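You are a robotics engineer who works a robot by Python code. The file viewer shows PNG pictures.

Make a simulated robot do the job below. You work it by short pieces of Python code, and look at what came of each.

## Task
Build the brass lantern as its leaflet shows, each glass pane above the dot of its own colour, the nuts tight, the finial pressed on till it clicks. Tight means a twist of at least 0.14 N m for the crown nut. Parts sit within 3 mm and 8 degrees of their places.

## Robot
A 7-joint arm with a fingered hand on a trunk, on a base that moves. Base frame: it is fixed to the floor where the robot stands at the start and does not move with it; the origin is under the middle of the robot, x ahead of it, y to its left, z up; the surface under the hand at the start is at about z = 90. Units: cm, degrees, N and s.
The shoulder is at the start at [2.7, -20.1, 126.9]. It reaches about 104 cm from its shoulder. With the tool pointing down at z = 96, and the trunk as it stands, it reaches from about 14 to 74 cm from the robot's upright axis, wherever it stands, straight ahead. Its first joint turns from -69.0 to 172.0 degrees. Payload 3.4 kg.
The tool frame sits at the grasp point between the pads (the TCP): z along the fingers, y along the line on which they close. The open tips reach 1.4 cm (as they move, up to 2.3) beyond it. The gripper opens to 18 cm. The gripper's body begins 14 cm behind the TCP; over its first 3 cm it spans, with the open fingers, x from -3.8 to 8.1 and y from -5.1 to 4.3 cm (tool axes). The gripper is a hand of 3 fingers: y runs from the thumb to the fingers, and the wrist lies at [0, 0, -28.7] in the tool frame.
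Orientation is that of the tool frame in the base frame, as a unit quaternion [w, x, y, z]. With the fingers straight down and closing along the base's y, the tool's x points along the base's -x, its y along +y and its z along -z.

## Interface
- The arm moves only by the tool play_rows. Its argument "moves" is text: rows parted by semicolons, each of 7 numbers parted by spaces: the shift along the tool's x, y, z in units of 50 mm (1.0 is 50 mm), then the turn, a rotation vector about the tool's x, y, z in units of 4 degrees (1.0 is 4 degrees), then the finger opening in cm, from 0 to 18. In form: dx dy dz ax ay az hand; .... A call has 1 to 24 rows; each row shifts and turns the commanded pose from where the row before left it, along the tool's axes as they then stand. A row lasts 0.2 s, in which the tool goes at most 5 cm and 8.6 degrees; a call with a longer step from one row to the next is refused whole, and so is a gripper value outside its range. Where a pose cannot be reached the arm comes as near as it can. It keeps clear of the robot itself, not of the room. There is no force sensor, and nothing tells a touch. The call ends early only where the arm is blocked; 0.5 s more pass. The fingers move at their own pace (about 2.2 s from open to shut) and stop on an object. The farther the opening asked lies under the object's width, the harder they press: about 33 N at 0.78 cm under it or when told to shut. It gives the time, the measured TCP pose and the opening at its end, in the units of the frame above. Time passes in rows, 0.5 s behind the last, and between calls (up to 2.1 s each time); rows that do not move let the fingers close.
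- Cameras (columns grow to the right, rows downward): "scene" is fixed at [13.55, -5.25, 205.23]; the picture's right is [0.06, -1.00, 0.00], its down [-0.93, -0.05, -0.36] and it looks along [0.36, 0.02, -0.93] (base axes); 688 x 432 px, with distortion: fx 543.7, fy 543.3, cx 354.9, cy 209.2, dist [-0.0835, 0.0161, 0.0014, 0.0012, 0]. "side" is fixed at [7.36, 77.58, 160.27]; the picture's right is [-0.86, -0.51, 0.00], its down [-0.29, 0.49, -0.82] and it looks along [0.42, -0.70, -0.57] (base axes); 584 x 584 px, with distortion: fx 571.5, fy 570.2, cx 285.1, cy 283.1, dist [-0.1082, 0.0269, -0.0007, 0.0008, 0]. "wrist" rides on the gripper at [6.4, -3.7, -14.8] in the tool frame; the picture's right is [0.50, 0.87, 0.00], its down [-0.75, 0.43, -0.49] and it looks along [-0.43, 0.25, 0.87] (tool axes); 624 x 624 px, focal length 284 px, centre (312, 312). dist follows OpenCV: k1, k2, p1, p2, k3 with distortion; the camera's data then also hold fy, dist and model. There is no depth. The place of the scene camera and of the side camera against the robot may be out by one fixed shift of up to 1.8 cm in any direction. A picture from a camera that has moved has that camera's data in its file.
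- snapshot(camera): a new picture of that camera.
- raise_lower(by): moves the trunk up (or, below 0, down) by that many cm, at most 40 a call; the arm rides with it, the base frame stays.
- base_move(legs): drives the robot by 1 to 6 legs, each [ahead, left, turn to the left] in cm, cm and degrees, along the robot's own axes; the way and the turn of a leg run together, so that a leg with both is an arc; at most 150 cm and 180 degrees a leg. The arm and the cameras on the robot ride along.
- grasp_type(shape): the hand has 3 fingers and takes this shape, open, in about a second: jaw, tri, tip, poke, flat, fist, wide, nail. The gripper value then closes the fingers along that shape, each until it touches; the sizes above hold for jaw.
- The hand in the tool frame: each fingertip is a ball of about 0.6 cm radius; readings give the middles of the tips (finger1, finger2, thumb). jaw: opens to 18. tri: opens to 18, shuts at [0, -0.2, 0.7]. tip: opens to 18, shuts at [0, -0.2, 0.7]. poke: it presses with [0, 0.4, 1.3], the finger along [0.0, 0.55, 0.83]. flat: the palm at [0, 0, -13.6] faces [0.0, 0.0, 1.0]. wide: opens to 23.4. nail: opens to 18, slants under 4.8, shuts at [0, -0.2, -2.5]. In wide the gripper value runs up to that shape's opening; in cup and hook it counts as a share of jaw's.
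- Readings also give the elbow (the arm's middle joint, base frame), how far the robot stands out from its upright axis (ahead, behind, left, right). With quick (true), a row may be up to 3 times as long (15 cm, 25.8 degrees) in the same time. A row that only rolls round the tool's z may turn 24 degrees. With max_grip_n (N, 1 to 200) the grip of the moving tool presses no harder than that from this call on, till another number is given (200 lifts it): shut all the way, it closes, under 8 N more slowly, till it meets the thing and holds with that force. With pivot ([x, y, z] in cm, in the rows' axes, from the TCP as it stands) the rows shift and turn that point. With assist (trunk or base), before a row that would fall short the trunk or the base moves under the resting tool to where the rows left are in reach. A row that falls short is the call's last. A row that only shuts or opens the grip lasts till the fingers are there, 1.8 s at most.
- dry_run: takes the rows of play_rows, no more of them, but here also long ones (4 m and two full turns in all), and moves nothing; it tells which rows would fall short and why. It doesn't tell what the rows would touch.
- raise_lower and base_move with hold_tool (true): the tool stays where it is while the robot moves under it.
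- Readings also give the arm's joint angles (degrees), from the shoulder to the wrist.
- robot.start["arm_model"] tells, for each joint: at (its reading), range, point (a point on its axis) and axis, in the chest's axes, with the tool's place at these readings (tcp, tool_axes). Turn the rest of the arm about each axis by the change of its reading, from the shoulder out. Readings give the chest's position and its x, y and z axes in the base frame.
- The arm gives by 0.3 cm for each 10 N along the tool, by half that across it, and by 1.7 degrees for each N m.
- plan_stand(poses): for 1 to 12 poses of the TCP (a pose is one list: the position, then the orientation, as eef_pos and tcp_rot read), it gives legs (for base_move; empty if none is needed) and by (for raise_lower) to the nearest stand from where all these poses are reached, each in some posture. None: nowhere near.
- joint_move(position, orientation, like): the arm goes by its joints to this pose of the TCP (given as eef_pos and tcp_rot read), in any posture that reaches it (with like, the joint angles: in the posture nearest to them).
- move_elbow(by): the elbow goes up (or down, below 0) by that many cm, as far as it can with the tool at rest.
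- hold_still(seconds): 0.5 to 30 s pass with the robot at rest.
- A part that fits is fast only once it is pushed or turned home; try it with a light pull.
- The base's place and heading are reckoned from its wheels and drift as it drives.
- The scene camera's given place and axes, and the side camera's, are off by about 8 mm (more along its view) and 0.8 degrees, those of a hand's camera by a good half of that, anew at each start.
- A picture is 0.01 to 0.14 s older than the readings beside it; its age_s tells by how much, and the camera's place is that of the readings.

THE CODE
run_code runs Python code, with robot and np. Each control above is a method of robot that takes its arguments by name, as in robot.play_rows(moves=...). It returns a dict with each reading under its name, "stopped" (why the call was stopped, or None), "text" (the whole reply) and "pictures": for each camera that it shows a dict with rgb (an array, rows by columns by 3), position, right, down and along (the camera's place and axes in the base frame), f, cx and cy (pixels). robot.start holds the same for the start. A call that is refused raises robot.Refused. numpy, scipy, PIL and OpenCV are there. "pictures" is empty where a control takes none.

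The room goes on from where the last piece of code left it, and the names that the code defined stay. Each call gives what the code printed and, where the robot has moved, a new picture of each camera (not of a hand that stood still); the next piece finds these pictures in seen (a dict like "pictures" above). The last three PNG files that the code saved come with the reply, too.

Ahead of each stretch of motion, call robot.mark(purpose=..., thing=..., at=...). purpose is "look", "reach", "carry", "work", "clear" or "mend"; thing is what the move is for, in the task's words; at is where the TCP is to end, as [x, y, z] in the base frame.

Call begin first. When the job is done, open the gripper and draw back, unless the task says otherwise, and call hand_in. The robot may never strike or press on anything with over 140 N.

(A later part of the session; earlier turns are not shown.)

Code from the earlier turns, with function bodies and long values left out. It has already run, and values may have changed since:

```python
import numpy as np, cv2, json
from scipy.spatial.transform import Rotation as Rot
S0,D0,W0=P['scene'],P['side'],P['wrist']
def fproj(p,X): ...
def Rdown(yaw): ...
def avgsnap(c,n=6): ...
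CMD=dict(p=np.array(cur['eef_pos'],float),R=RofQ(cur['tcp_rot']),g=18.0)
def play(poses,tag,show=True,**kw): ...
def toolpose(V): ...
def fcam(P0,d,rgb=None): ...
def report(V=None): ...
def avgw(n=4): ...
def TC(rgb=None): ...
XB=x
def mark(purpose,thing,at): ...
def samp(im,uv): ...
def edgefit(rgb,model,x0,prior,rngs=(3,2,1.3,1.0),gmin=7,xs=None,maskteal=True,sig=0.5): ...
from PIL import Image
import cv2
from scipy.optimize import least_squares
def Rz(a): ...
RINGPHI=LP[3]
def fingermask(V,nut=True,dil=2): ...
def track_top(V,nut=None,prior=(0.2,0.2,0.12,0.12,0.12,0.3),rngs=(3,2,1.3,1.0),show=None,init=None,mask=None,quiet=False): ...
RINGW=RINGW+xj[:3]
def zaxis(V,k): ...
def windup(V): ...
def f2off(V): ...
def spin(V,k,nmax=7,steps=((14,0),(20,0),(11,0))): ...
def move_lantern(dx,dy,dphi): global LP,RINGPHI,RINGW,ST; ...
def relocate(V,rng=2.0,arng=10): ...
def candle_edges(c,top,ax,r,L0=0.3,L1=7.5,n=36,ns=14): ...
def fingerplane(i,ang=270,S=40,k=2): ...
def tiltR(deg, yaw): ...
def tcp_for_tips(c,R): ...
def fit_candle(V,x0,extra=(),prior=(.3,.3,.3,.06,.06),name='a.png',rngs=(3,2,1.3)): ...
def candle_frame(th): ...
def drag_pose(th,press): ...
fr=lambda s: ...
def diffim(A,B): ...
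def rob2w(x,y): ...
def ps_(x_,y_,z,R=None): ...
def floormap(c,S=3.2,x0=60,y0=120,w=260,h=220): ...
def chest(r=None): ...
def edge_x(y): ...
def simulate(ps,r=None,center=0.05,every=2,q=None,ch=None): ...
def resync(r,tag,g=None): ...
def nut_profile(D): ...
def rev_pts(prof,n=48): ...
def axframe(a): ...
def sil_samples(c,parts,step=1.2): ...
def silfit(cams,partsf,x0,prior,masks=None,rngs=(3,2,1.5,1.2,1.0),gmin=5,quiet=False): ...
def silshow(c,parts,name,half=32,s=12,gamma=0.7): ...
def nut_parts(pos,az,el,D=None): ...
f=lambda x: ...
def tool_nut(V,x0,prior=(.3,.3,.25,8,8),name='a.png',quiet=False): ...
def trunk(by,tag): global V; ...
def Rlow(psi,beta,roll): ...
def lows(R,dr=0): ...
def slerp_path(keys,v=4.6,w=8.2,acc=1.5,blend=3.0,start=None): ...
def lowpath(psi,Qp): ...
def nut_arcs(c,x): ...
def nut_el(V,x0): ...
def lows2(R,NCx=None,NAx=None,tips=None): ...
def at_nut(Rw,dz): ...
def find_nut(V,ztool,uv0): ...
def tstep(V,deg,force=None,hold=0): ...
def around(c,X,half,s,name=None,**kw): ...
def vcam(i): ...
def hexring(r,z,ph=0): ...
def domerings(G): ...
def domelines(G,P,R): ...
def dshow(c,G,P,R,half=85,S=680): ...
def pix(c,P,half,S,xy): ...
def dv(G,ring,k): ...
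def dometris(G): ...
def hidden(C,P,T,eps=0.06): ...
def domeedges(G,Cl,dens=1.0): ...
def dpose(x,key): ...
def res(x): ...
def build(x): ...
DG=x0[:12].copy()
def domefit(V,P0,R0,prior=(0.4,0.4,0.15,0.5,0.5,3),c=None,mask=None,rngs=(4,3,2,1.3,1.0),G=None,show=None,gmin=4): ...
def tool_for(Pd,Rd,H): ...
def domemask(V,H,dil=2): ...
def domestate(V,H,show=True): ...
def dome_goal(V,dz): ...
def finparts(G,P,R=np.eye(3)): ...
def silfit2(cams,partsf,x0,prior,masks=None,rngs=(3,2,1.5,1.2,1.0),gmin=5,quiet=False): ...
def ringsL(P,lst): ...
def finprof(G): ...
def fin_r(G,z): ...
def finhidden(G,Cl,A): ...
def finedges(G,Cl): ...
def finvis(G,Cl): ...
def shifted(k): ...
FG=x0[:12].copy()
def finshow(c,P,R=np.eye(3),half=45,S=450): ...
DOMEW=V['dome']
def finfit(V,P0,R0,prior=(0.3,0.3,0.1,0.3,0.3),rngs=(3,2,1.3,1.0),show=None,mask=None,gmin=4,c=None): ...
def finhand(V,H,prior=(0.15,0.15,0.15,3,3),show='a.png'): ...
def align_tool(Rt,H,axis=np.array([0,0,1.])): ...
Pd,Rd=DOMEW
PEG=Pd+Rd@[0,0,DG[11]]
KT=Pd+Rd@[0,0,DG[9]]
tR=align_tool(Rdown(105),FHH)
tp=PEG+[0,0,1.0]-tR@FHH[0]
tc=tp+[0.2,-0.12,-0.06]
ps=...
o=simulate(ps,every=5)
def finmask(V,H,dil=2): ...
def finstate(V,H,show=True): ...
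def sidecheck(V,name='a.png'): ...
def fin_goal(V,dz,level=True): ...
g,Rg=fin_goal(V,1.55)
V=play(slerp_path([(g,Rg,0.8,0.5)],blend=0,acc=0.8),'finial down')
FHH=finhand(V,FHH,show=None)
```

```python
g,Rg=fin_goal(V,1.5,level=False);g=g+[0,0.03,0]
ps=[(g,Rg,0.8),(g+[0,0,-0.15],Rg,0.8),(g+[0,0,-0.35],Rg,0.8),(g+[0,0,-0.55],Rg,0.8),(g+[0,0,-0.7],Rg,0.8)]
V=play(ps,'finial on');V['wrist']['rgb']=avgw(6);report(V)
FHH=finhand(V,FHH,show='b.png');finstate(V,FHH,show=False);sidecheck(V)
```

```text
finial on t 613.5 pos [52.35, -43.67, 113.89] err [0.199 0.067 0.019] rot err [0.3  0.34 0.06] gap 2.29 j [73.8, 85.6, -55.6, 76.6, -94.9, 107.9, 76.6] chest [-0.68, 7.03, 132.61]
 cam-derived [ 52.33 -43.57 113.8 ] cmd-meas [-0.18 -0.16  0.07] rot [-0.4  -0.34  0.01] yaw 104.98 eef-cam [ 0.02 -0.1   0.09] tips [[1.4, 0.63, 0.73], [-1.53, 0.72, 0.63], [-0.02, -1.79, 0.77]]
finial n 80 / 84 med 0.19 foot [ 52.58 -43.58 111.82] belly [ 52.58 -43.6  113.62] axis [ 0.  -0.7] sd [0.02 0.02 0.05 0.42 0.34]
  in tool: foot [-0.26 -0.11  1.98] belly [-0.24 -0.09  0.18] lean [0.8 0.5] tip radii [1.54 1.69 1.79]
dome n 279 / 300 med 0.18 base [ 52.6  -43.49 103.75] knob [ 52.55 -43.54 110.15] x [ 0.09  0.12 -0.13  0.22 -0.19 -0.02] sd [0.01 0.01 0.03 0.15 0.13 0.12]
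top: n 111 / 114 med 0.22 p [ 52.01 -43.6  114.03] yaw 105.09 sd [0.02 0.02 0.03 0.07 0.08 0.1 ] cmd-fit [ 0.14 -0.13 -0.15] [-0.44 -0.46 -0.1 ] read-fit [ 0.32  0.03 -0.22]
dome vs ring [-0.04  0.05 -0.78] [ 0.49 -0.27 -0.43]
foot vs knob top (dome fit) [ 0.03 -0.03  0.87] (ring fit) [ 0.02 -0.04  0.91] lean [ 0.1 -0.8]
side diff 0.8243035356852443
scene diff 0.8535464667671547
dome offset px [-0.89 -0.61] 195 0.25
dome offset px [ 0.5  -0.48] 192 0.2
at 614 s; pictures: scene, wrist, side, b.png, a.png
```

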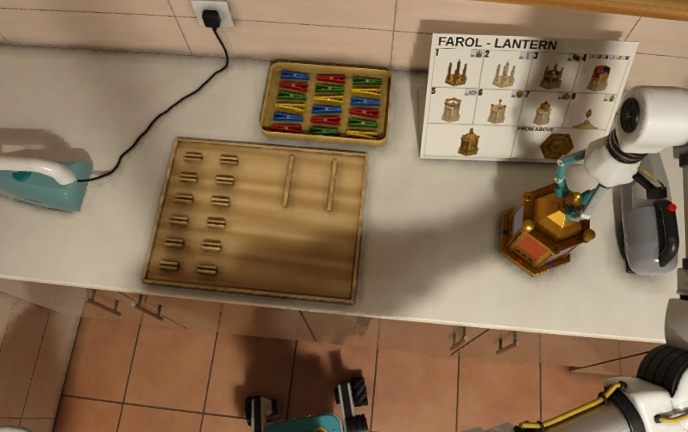

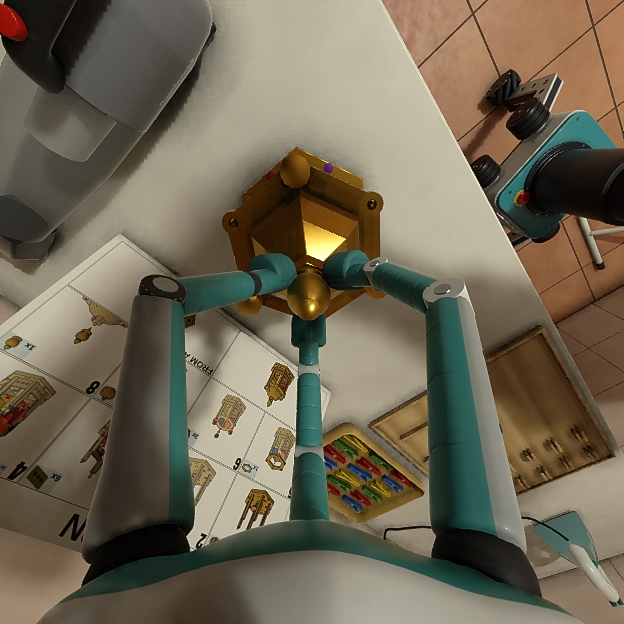

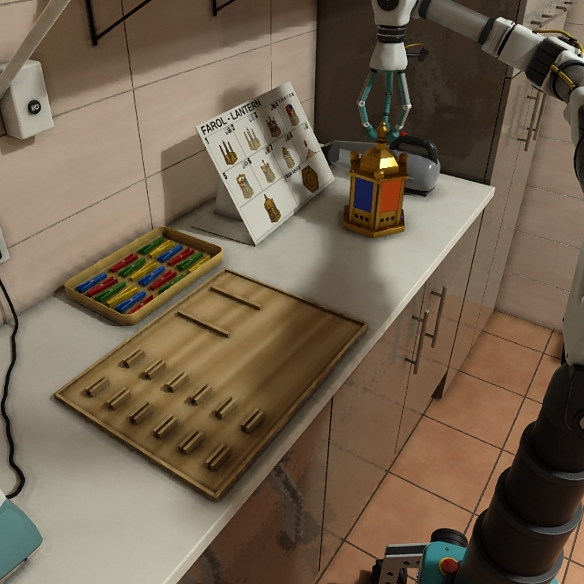

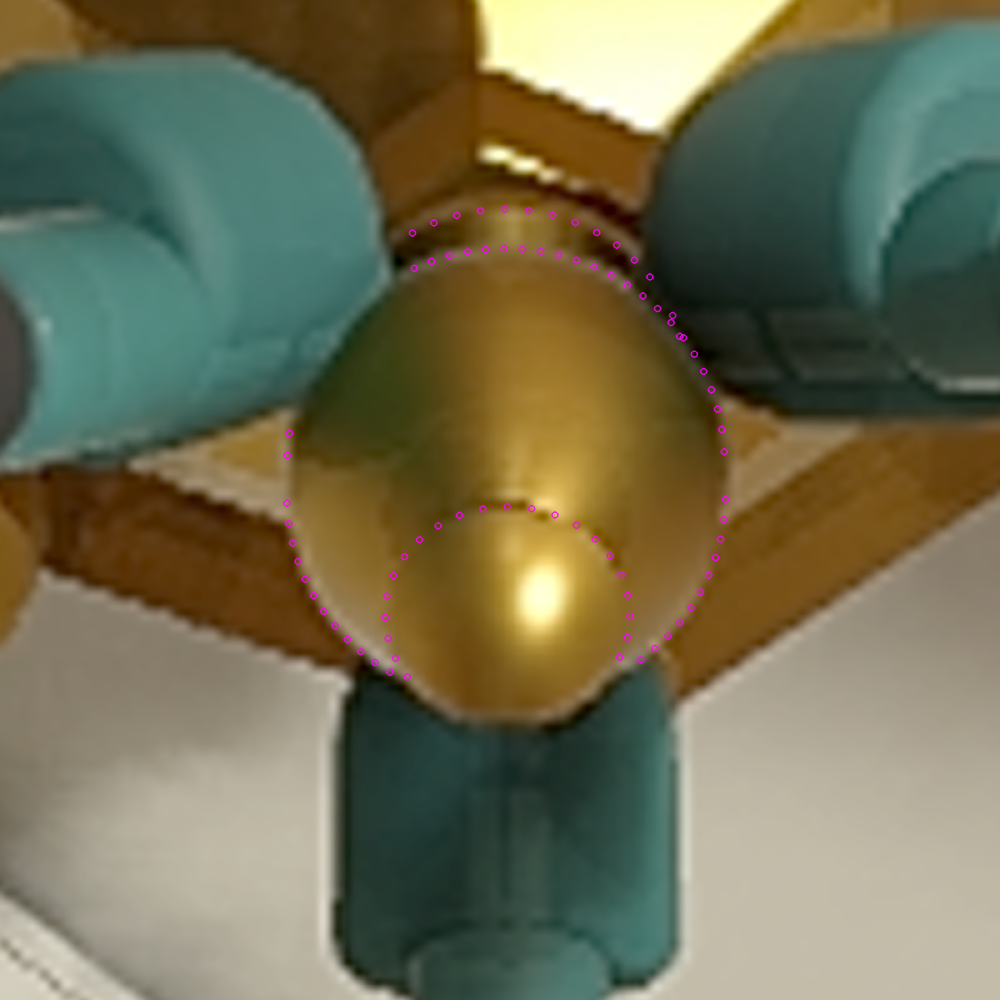

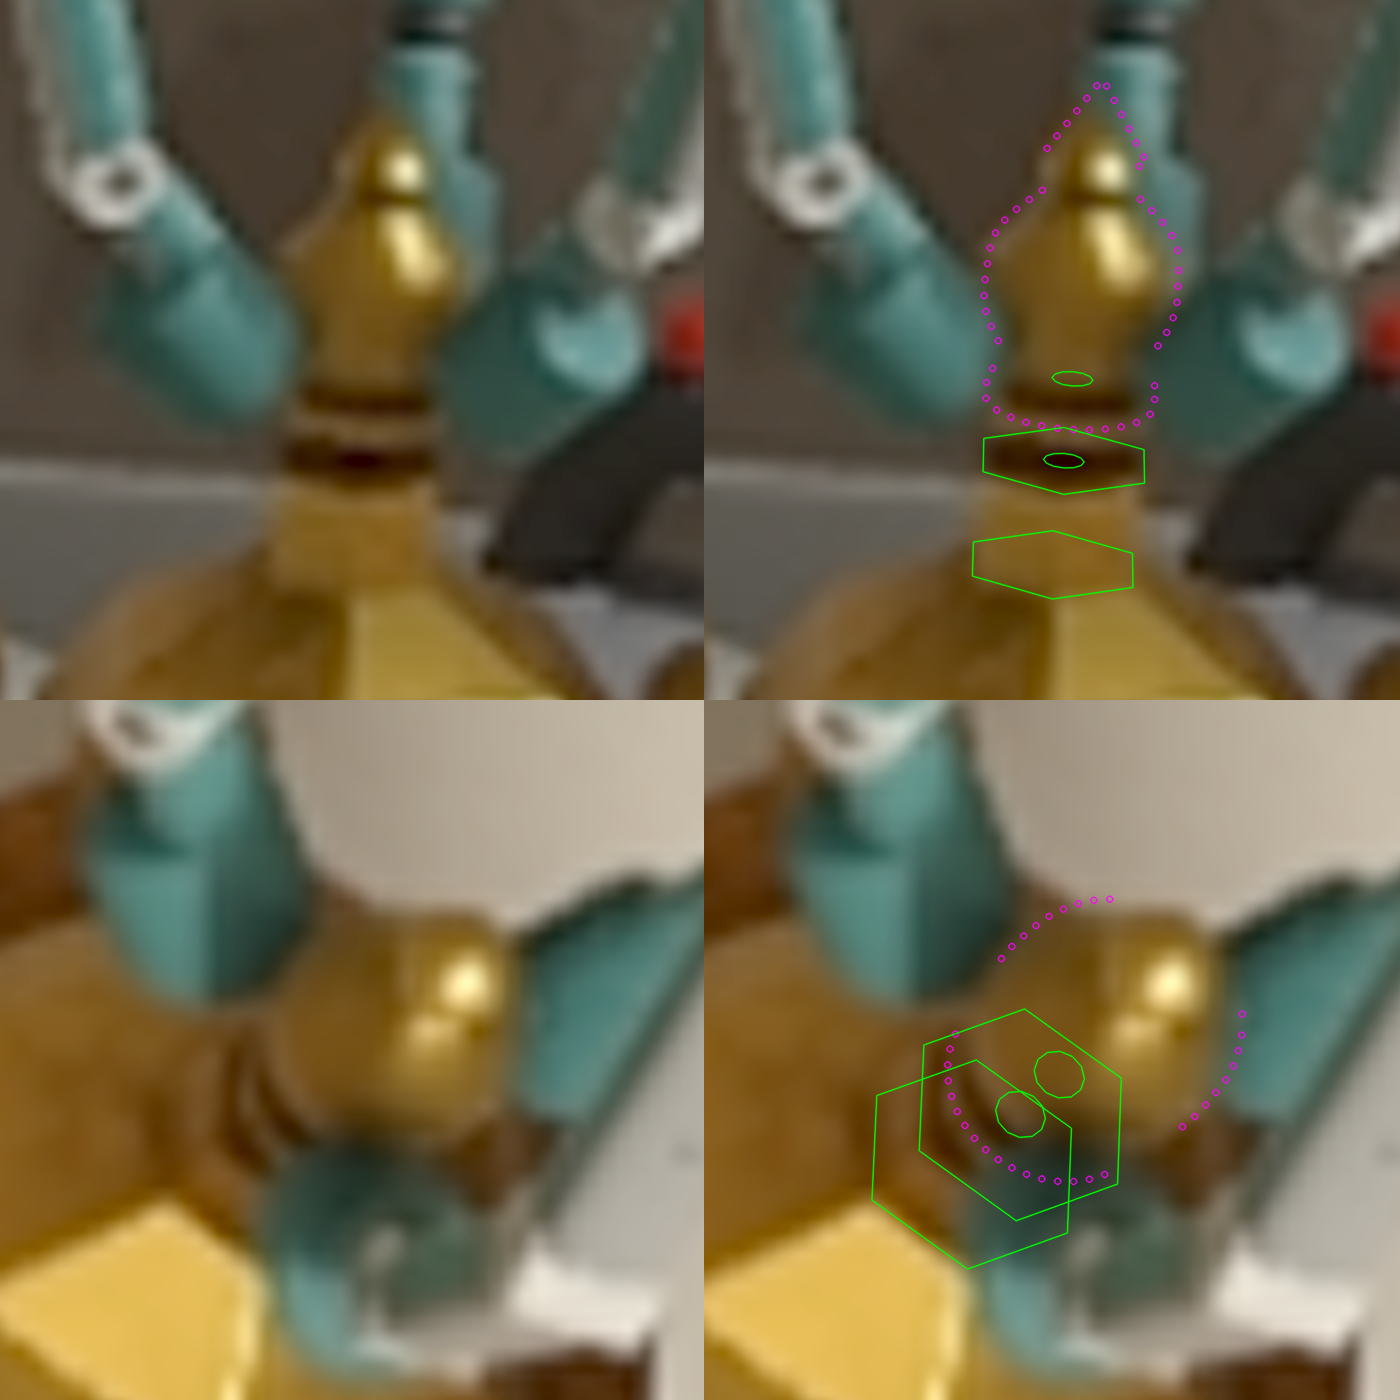

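```python
mark('work','finial',[52.0,-43.6,113.1])
g=CMD['p'].copy();Rg=CMD['R'];VON=V
ps=[(g+[0,0,-d],Rg,0.8) for d in (0.1,0.25,0.45,0.65,0.85,1.05,1.25,1.4,1.5)]
V=play(ps,'press finial',max_grip_n=20);V['wrist']['rgb']=avgw(6);report(V)
FHH=finhand(V,FHH,prior=(0.2,0.2,0.4,3,3),show='b.png');finstate(V,FHH,show=False);sidecheck(V)
```

```text
press finial t 615.5 pos [52.2, -43.67, 112.75] err [0.049 0.067 0.379] rot err [ 0.33  0.11 -0.18] gap 2.38 j [72.3, 86.3, -56.3, 77.2, -94.1, 105.7, 76.8] chest [-0.73, 7.06, 132.62]
 cam-derived [ 52.27 -43.63 112.67] cmd-meas [-0.12 -0.11 -0.29] rot [-0.35 -0.12  0.11] yaw 104.89 eef-cam [-0.07 -0.04  0.08] tips [[1.22, 0.39, 0.56], [-1.34, 0.74, 0.63], [-0.01, -1.54, 0.5]]
finial n 64 / 65 med 0.22 foot [ 52.57 -43.57 111.1 ] belly [ 52.56 -43.57 112.9 ] axis [-0.3 -0.1] sd [0.02 0.03 0.06 0.45 0.41]
  in tool: foot [-0.32 -0.05  1.56] belly [-0.29 -0.02 -0.24] lean [0.8 1.1] tip radii [1.28 1.53 1.54]
dome n 274 / 292 med 0.17 base [ 52.62 -43.53 103.77] knob [ 52.55 -43.57 110.17] x [ 0.09  0.09 -0.11  0.08 -0.39  0.13] sd [0.01 0.01 0.02 0.15 0.13 0.12]
top: n 109 / 113 med 0.25 p [ 51.93 -43.6  112.84] yaw 105.07 sd [0.02 0.02 0.02 0.07 0.08 0.1 ] cmd-fit [ 0.22 -0.13 -0.47] [-0.39 -0.23 -0.08] read-fit [ 0.34 -0.02 -0.18]
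dome vs ring [-0.03  0.06 -0.8 ] [ 0.35 -0.48 -0.22]
foot vs knob top (dome fit) [0.03 0.01 0.13] (ring fit) [-0.01  0.02  0.14] lean [-0.2 -0.2]
side diff 0.8237826046162507
scene diff 0.8534746895635946
dome offset px [-0.85 -0.63] 193 0.22
dome offset px [ 0.44 -0.45] 181 0.25
at 615 s; pictures: scene, wrist, side, b.png, a.png
```

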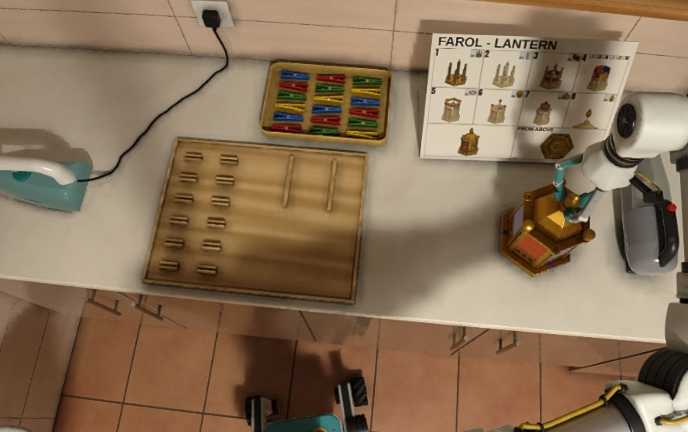

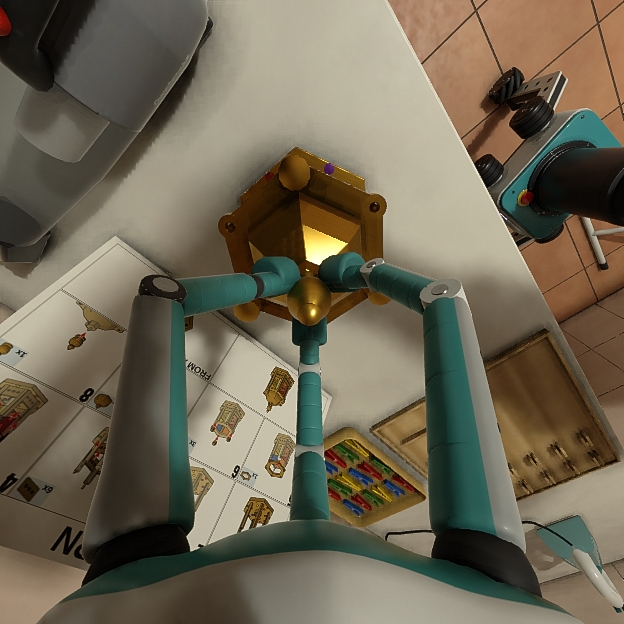

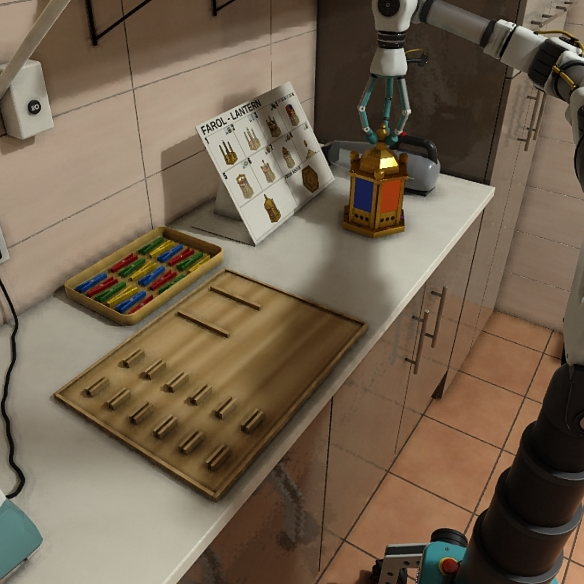

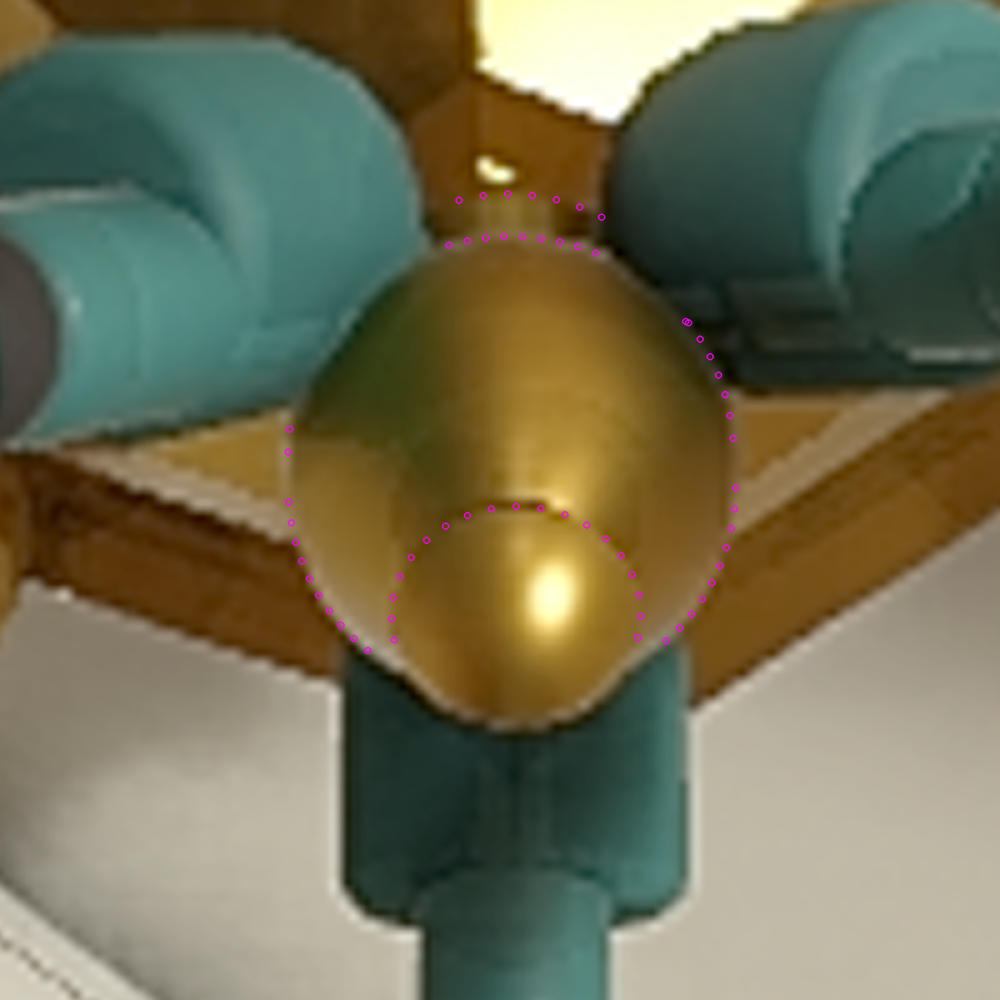

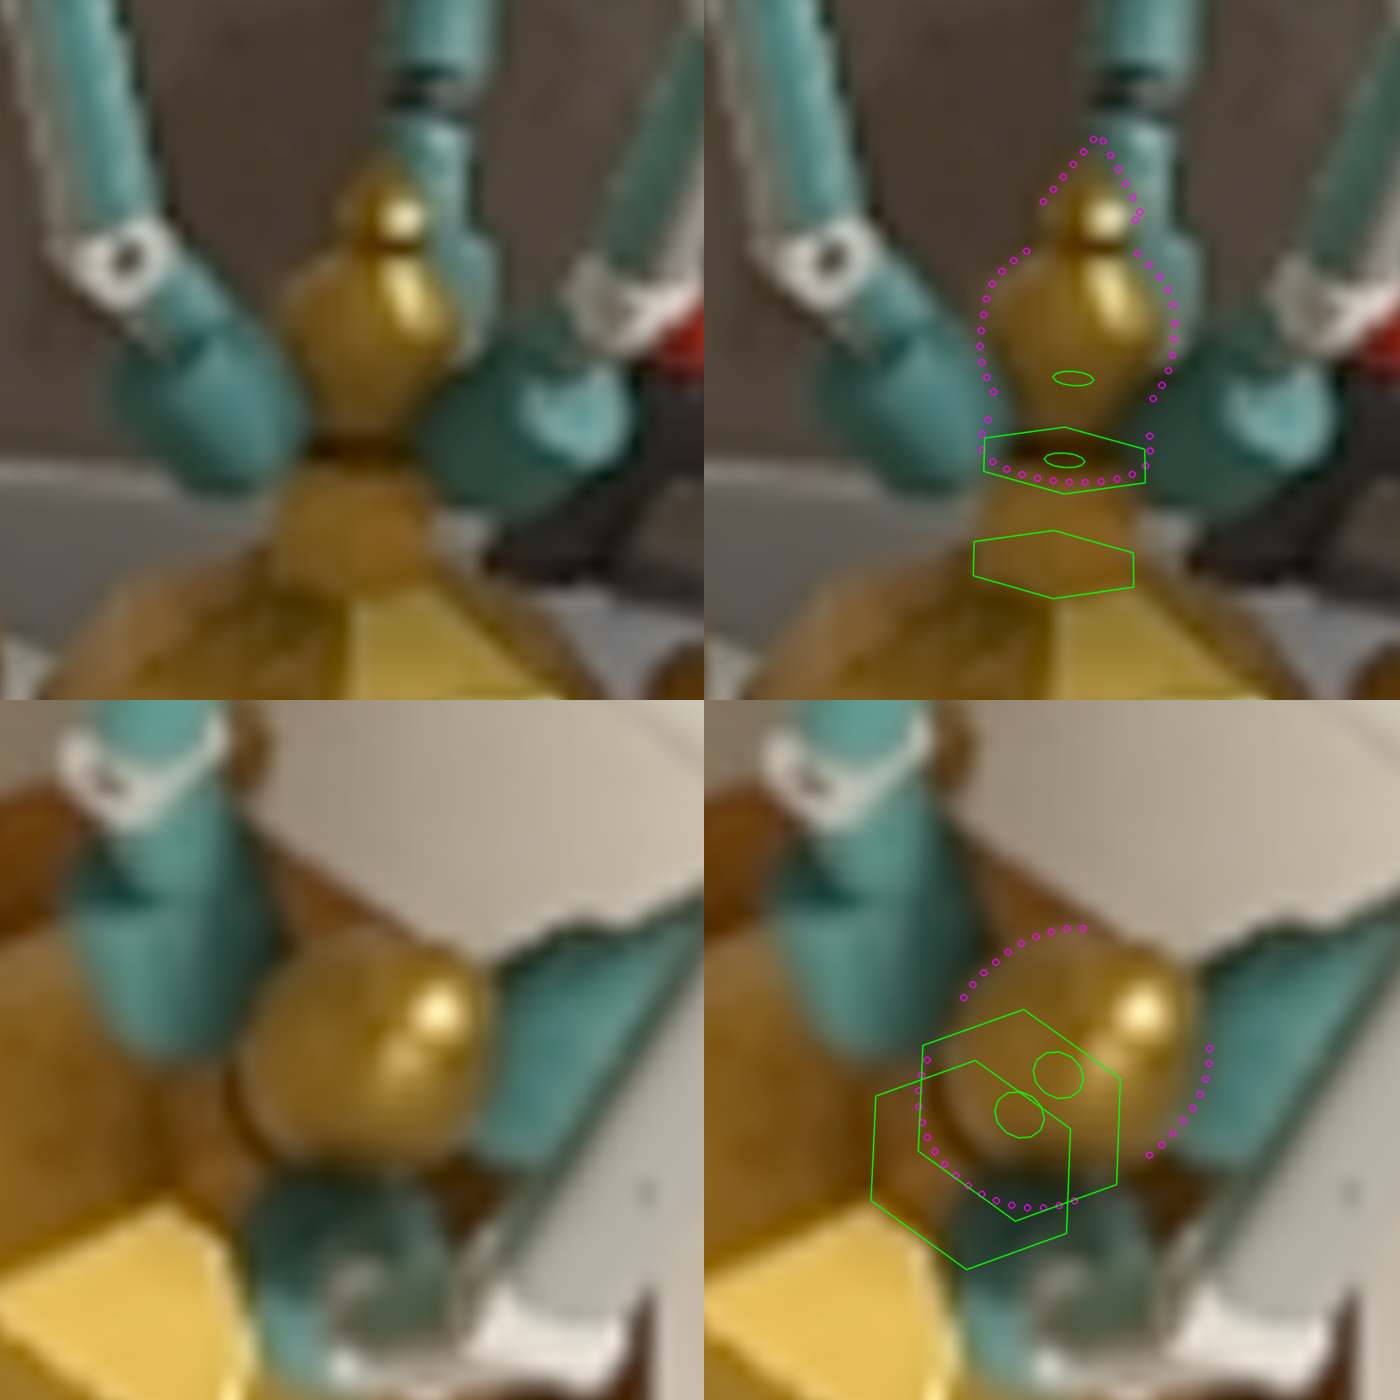

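```python
g=CMD['p'].copy();Rg=CMD['R'];VP1=V
ps=[(g+[0,0,-d],Rg,0.8) for d in (0.2,0.4,0.55,0.65)]
V=play(ps,'press finial',max_grip_n=28);V['wrist']['rgb']=avgw(6);report(V)
FHH=finhand(V,FHH,prior=(0.2,0.2,0.4,3,3),show='b.png');finstate(V,FHH,show=False);sidecheck(V)
def sideshift(Va,Vb):
    """shift of the finial's top in the side picture, cm (right, down)"""
    ca,cb=Va['side'],Vb['side'];m=fproj(ca,KT+[0,0,3.3])[0];gx,gy=np.meshgrid(np.arange(-4.5,2.6,0.5),np.arange(-5,5.1,0.5));uv=np.c_[gx.ravel(),gy.ravel()]+m
    A=np.asarray(ca['rgb']).astype(np.float32);B=np.asarray(cb['rgb']).astype(np.float32);best=None
    for dy in np.arange(-8,8.1,0.5):
        s=least_squares(lambda d:(samp(B,uv+d)-samp(A,uv)).ravel(),[0,dy],diff_step=None,x_scale=1,max_nfev=1)
        if best is None or s.cost<best.cost: best=s
    from scipy.optimize import minimize
    s=minimize(lambda d:((samp(B,uv+d)-samp(A,uv))**2).mean(),best.x,method='Nelder-Mead',options=dict(initial_simplex=best.x+np.array([[0,0],[0.4,0],[0,0.4]])))
    k=np.linalg.norm(fproj(ca,KT+[0,0,3.8])[0]-fproj(ca,KT+[0,0,2.8])[0]);print('side shift cm',(s.x/k).round(3),'rms',round(np.sqrt(s.fun),1));return s.x/k
sideshift(VON,VP1);sideshift(VP1,V)
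```

```text
press finial t 616.4 pos [52.22, -43.85, 112.68] err [ 0.069 -0.113  0.959] rot err [ 0.34 -0.   -0.07] gap 2.5 j [72.0, 86.5, -56.3, 77.2, -93.9, 105.0, 76.7] chest [-0.73, 7.3, 132.74]
 cam-derived [ 52.17 -43.78 112.62] cmd-meas [-0.02  0.04 -0.9 ] rot [-0.23  0.15  0.12] yaw 104.88 eef-cam [ 0.05 -0.07  0.06] tips [[1.1, 0.26, 0.47], [-1.48, 0.6, 0.66], [-0.01, -1.54, 0.5]]
finial n 65 / 66 med 0.18 foot [ 52.49 -43.77 111.23] belly [ 52.48 -43.76 113.03] axis [-0.2  0.2] sd [0.02 0.02 0.06 0.41 0.38]
  in tool: foot [-0.31 -0.1   1.39] belly [-0.3  -0.06 -0.41] lean [0.4 1.2] tip radii [1.13 1.6  1.54]
dome n 272 / 288 med 0.18 base [ 52.56 -43.71 103.85] knob [ 52.5  -43.75 110.25] x [ 0.04 -0.08 -0.03  0.06 -0.32  0.12] sd [0.01 0.01 0.02 0.16 0.14 0.12]
top: n 99 / 105 med 0.19 p [ 51.87 -43.58 112.71] yaw 104.94 sd [0.02 0.02 0.02 0.07 0.09 0.1 ] cmd-fit [ 0.28 -0.16 -0.99] [-0.4   0.23  0.06] read-fit [ 0.3 -0.2 -0.1]
dome vs ring [-0.03  0.07 -0.8 ] [ 0.45 -0.6  -0.34]
foot vs knob top (dome fit) [-0.   -0.02  0.18] (ring fit) [-0.05 -0.    0.2 ] lean [-0.3  0.1]
side diff 0.824053332395071
scene diff 0.8546825653172553
dome offset px [-0.86 -0.62] 193 0.23
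dome offset px [ 0.43 -0.44] 183 0.23
side shift cm [-0.012  0.702] rms 8.1
side shift cm [0.003 0.006] rms 2.1
at 616 s; pictures: scene, wrist, side, b.png, a.png
```

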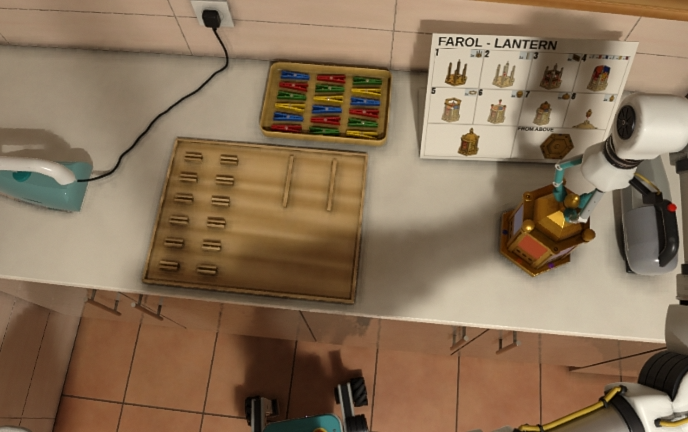

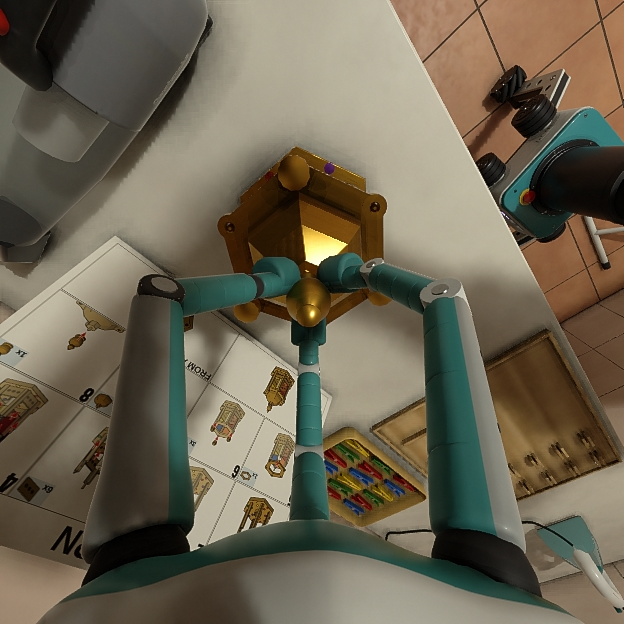

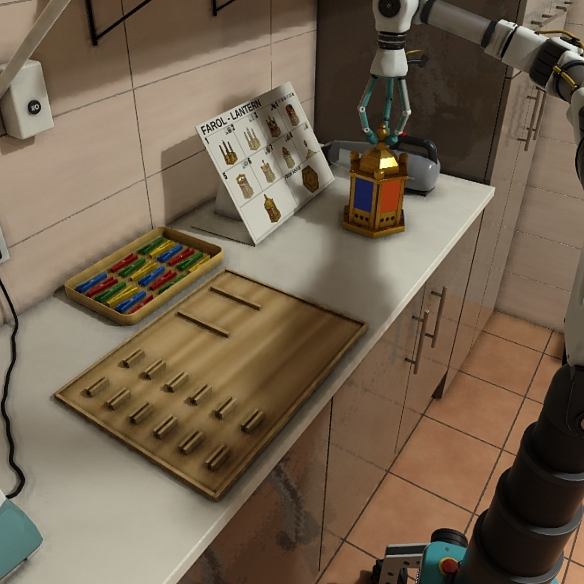

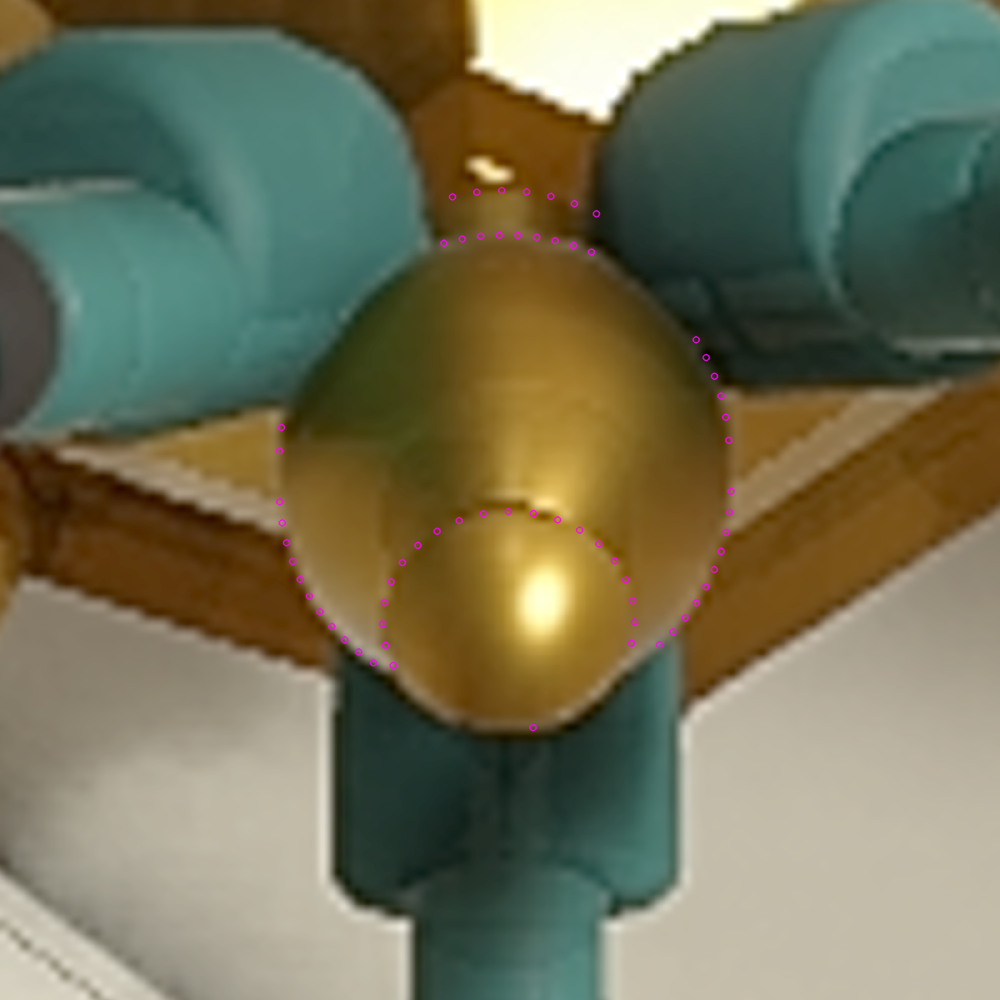

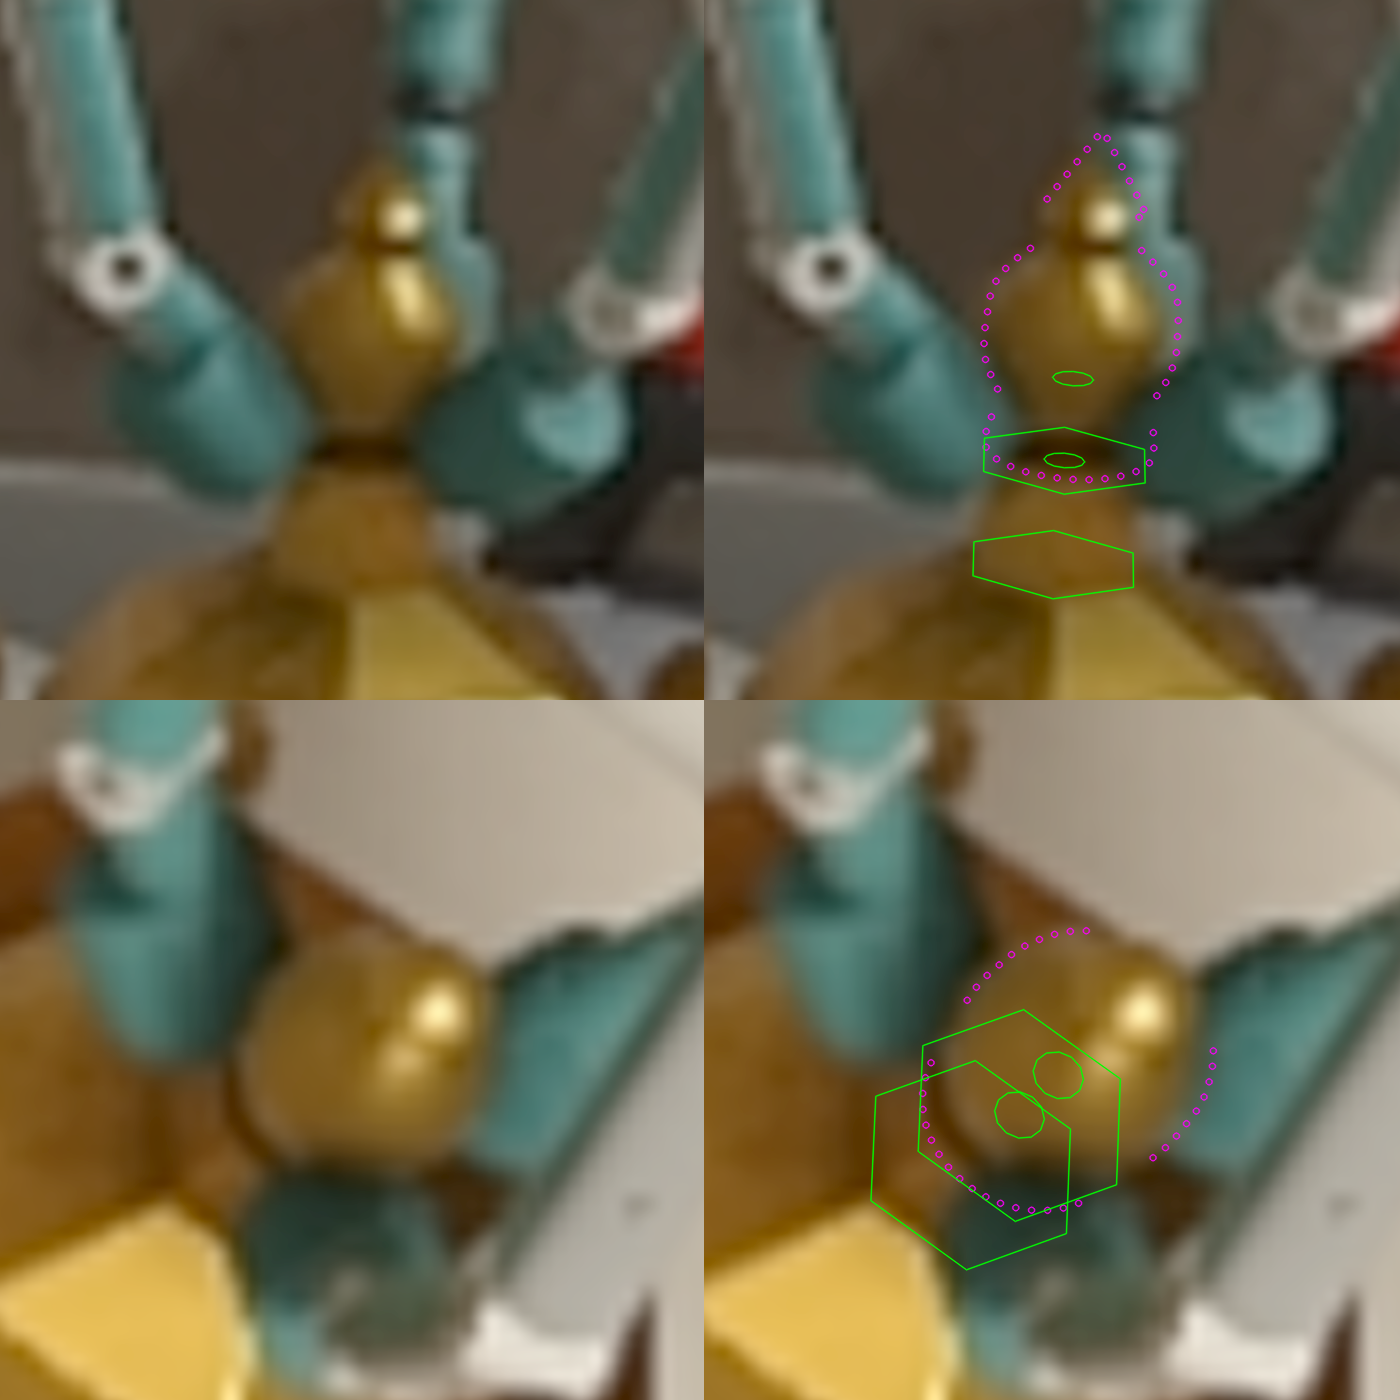

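```python
g=CMD['p'].copy();Rg=CMD['R'];VP2=V
mark('work','finial',[51.9,-43.6,113.1])
ps=[(g+[0,0,d],Rg,0.8) for d in (0.35,0.7,0.95,1.15,1.28)]
V=play(ps,'pull finial',max_grip_n=12);V['wrist']['rgb']=avgw(6);report(V)
FHH=finhand(V,FHH,prior=(0.2,0.2,0.3,3,3),show='b.png')
DOMEW0=DOMEW;DOMEW=(DOMEW0[0]+[0,0,0.25],DOMEW0[1]);finstate(V,FHH,show=False);DOMEW=DOMEW0;sidecheck(V)
sideshift(VP2,V)
```

```text
pull finial t 617.9 pos [52.17, -43.78, 112.9] err [ 0.019 -0.043 -0.101] rot err [0.19 0.32 0.06] gap 2.29 j [72.4, 86.3, -55.9, 77.4, -94.2, 106.2, 77.0] chest [-0.51, 7.05, 132.68]
 cam-derived [ 52.17 -43.54 112.8 ] cmd-meas [-0.02 -0.2   0.2 ] rot [-0.34 -0.41  0.04] yaw 104.95 eef-cam [-0.   -0.24  0.1 ] tips [[1.15, 0.54, 0.6], [-1.48, 0.6, 0.66], [0.0, -1.61, 0.55]]
finial n 71 / 74 med 0.24 foot [ 52.47 -43.53 111.22] belly [ 52.45 -43.51 113.02] axis [-0.7  0.6] sd [0.02 0.02 0.06 0.41 0.38]
  in tool: foot [-0.31 -0.1   1.58] belly [-0.27 -0.04 -0.22] lean [1.2 1.9] tip radii [1.27 1.6  1.61]
dome n 280 / 292 med 0.14 base [ 52.58 -43.49 103.85] knob [ 52.48 -43.51 110.24] x [ 0.02  0.15 -0.29 -0.07 -0.68 -0.64] sd [0.01 0.01 0.02 0.15 0.13 0.11]
top: n 108 / 113 med 0.21 p [ 51.91 -43.57 113.03] yaw 105.11 sd [0.02 0.02 0.02 0.07 0.08 0.1 ] cmd-fit [ 0.24 -0.16 -0.03] [-0.38 -0.47 -0.13] read-fit [ 0.26  0.03 -0.23]
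dome vs ring [ 0.01  0.04 -0.68] [ 0.2  -0.83 -0.99]
foot vs knob top (dome fit) [ 0.01 -0.02  0.17] (ring fit) [-0.03  0.    0.31] lean [-0.6  0.5]
side diff 0.8226254143991993
scene diff 0.854099375538329
dome offset px [-0.99 -0.93] 191 0.19
dome offset px [ 0.38 -0.75] 184 0.24
side shift cm [ 0.029 -0.088] rms 4.6
at 618 s; pictures: scene, wrist, side, b.png, a.png
```

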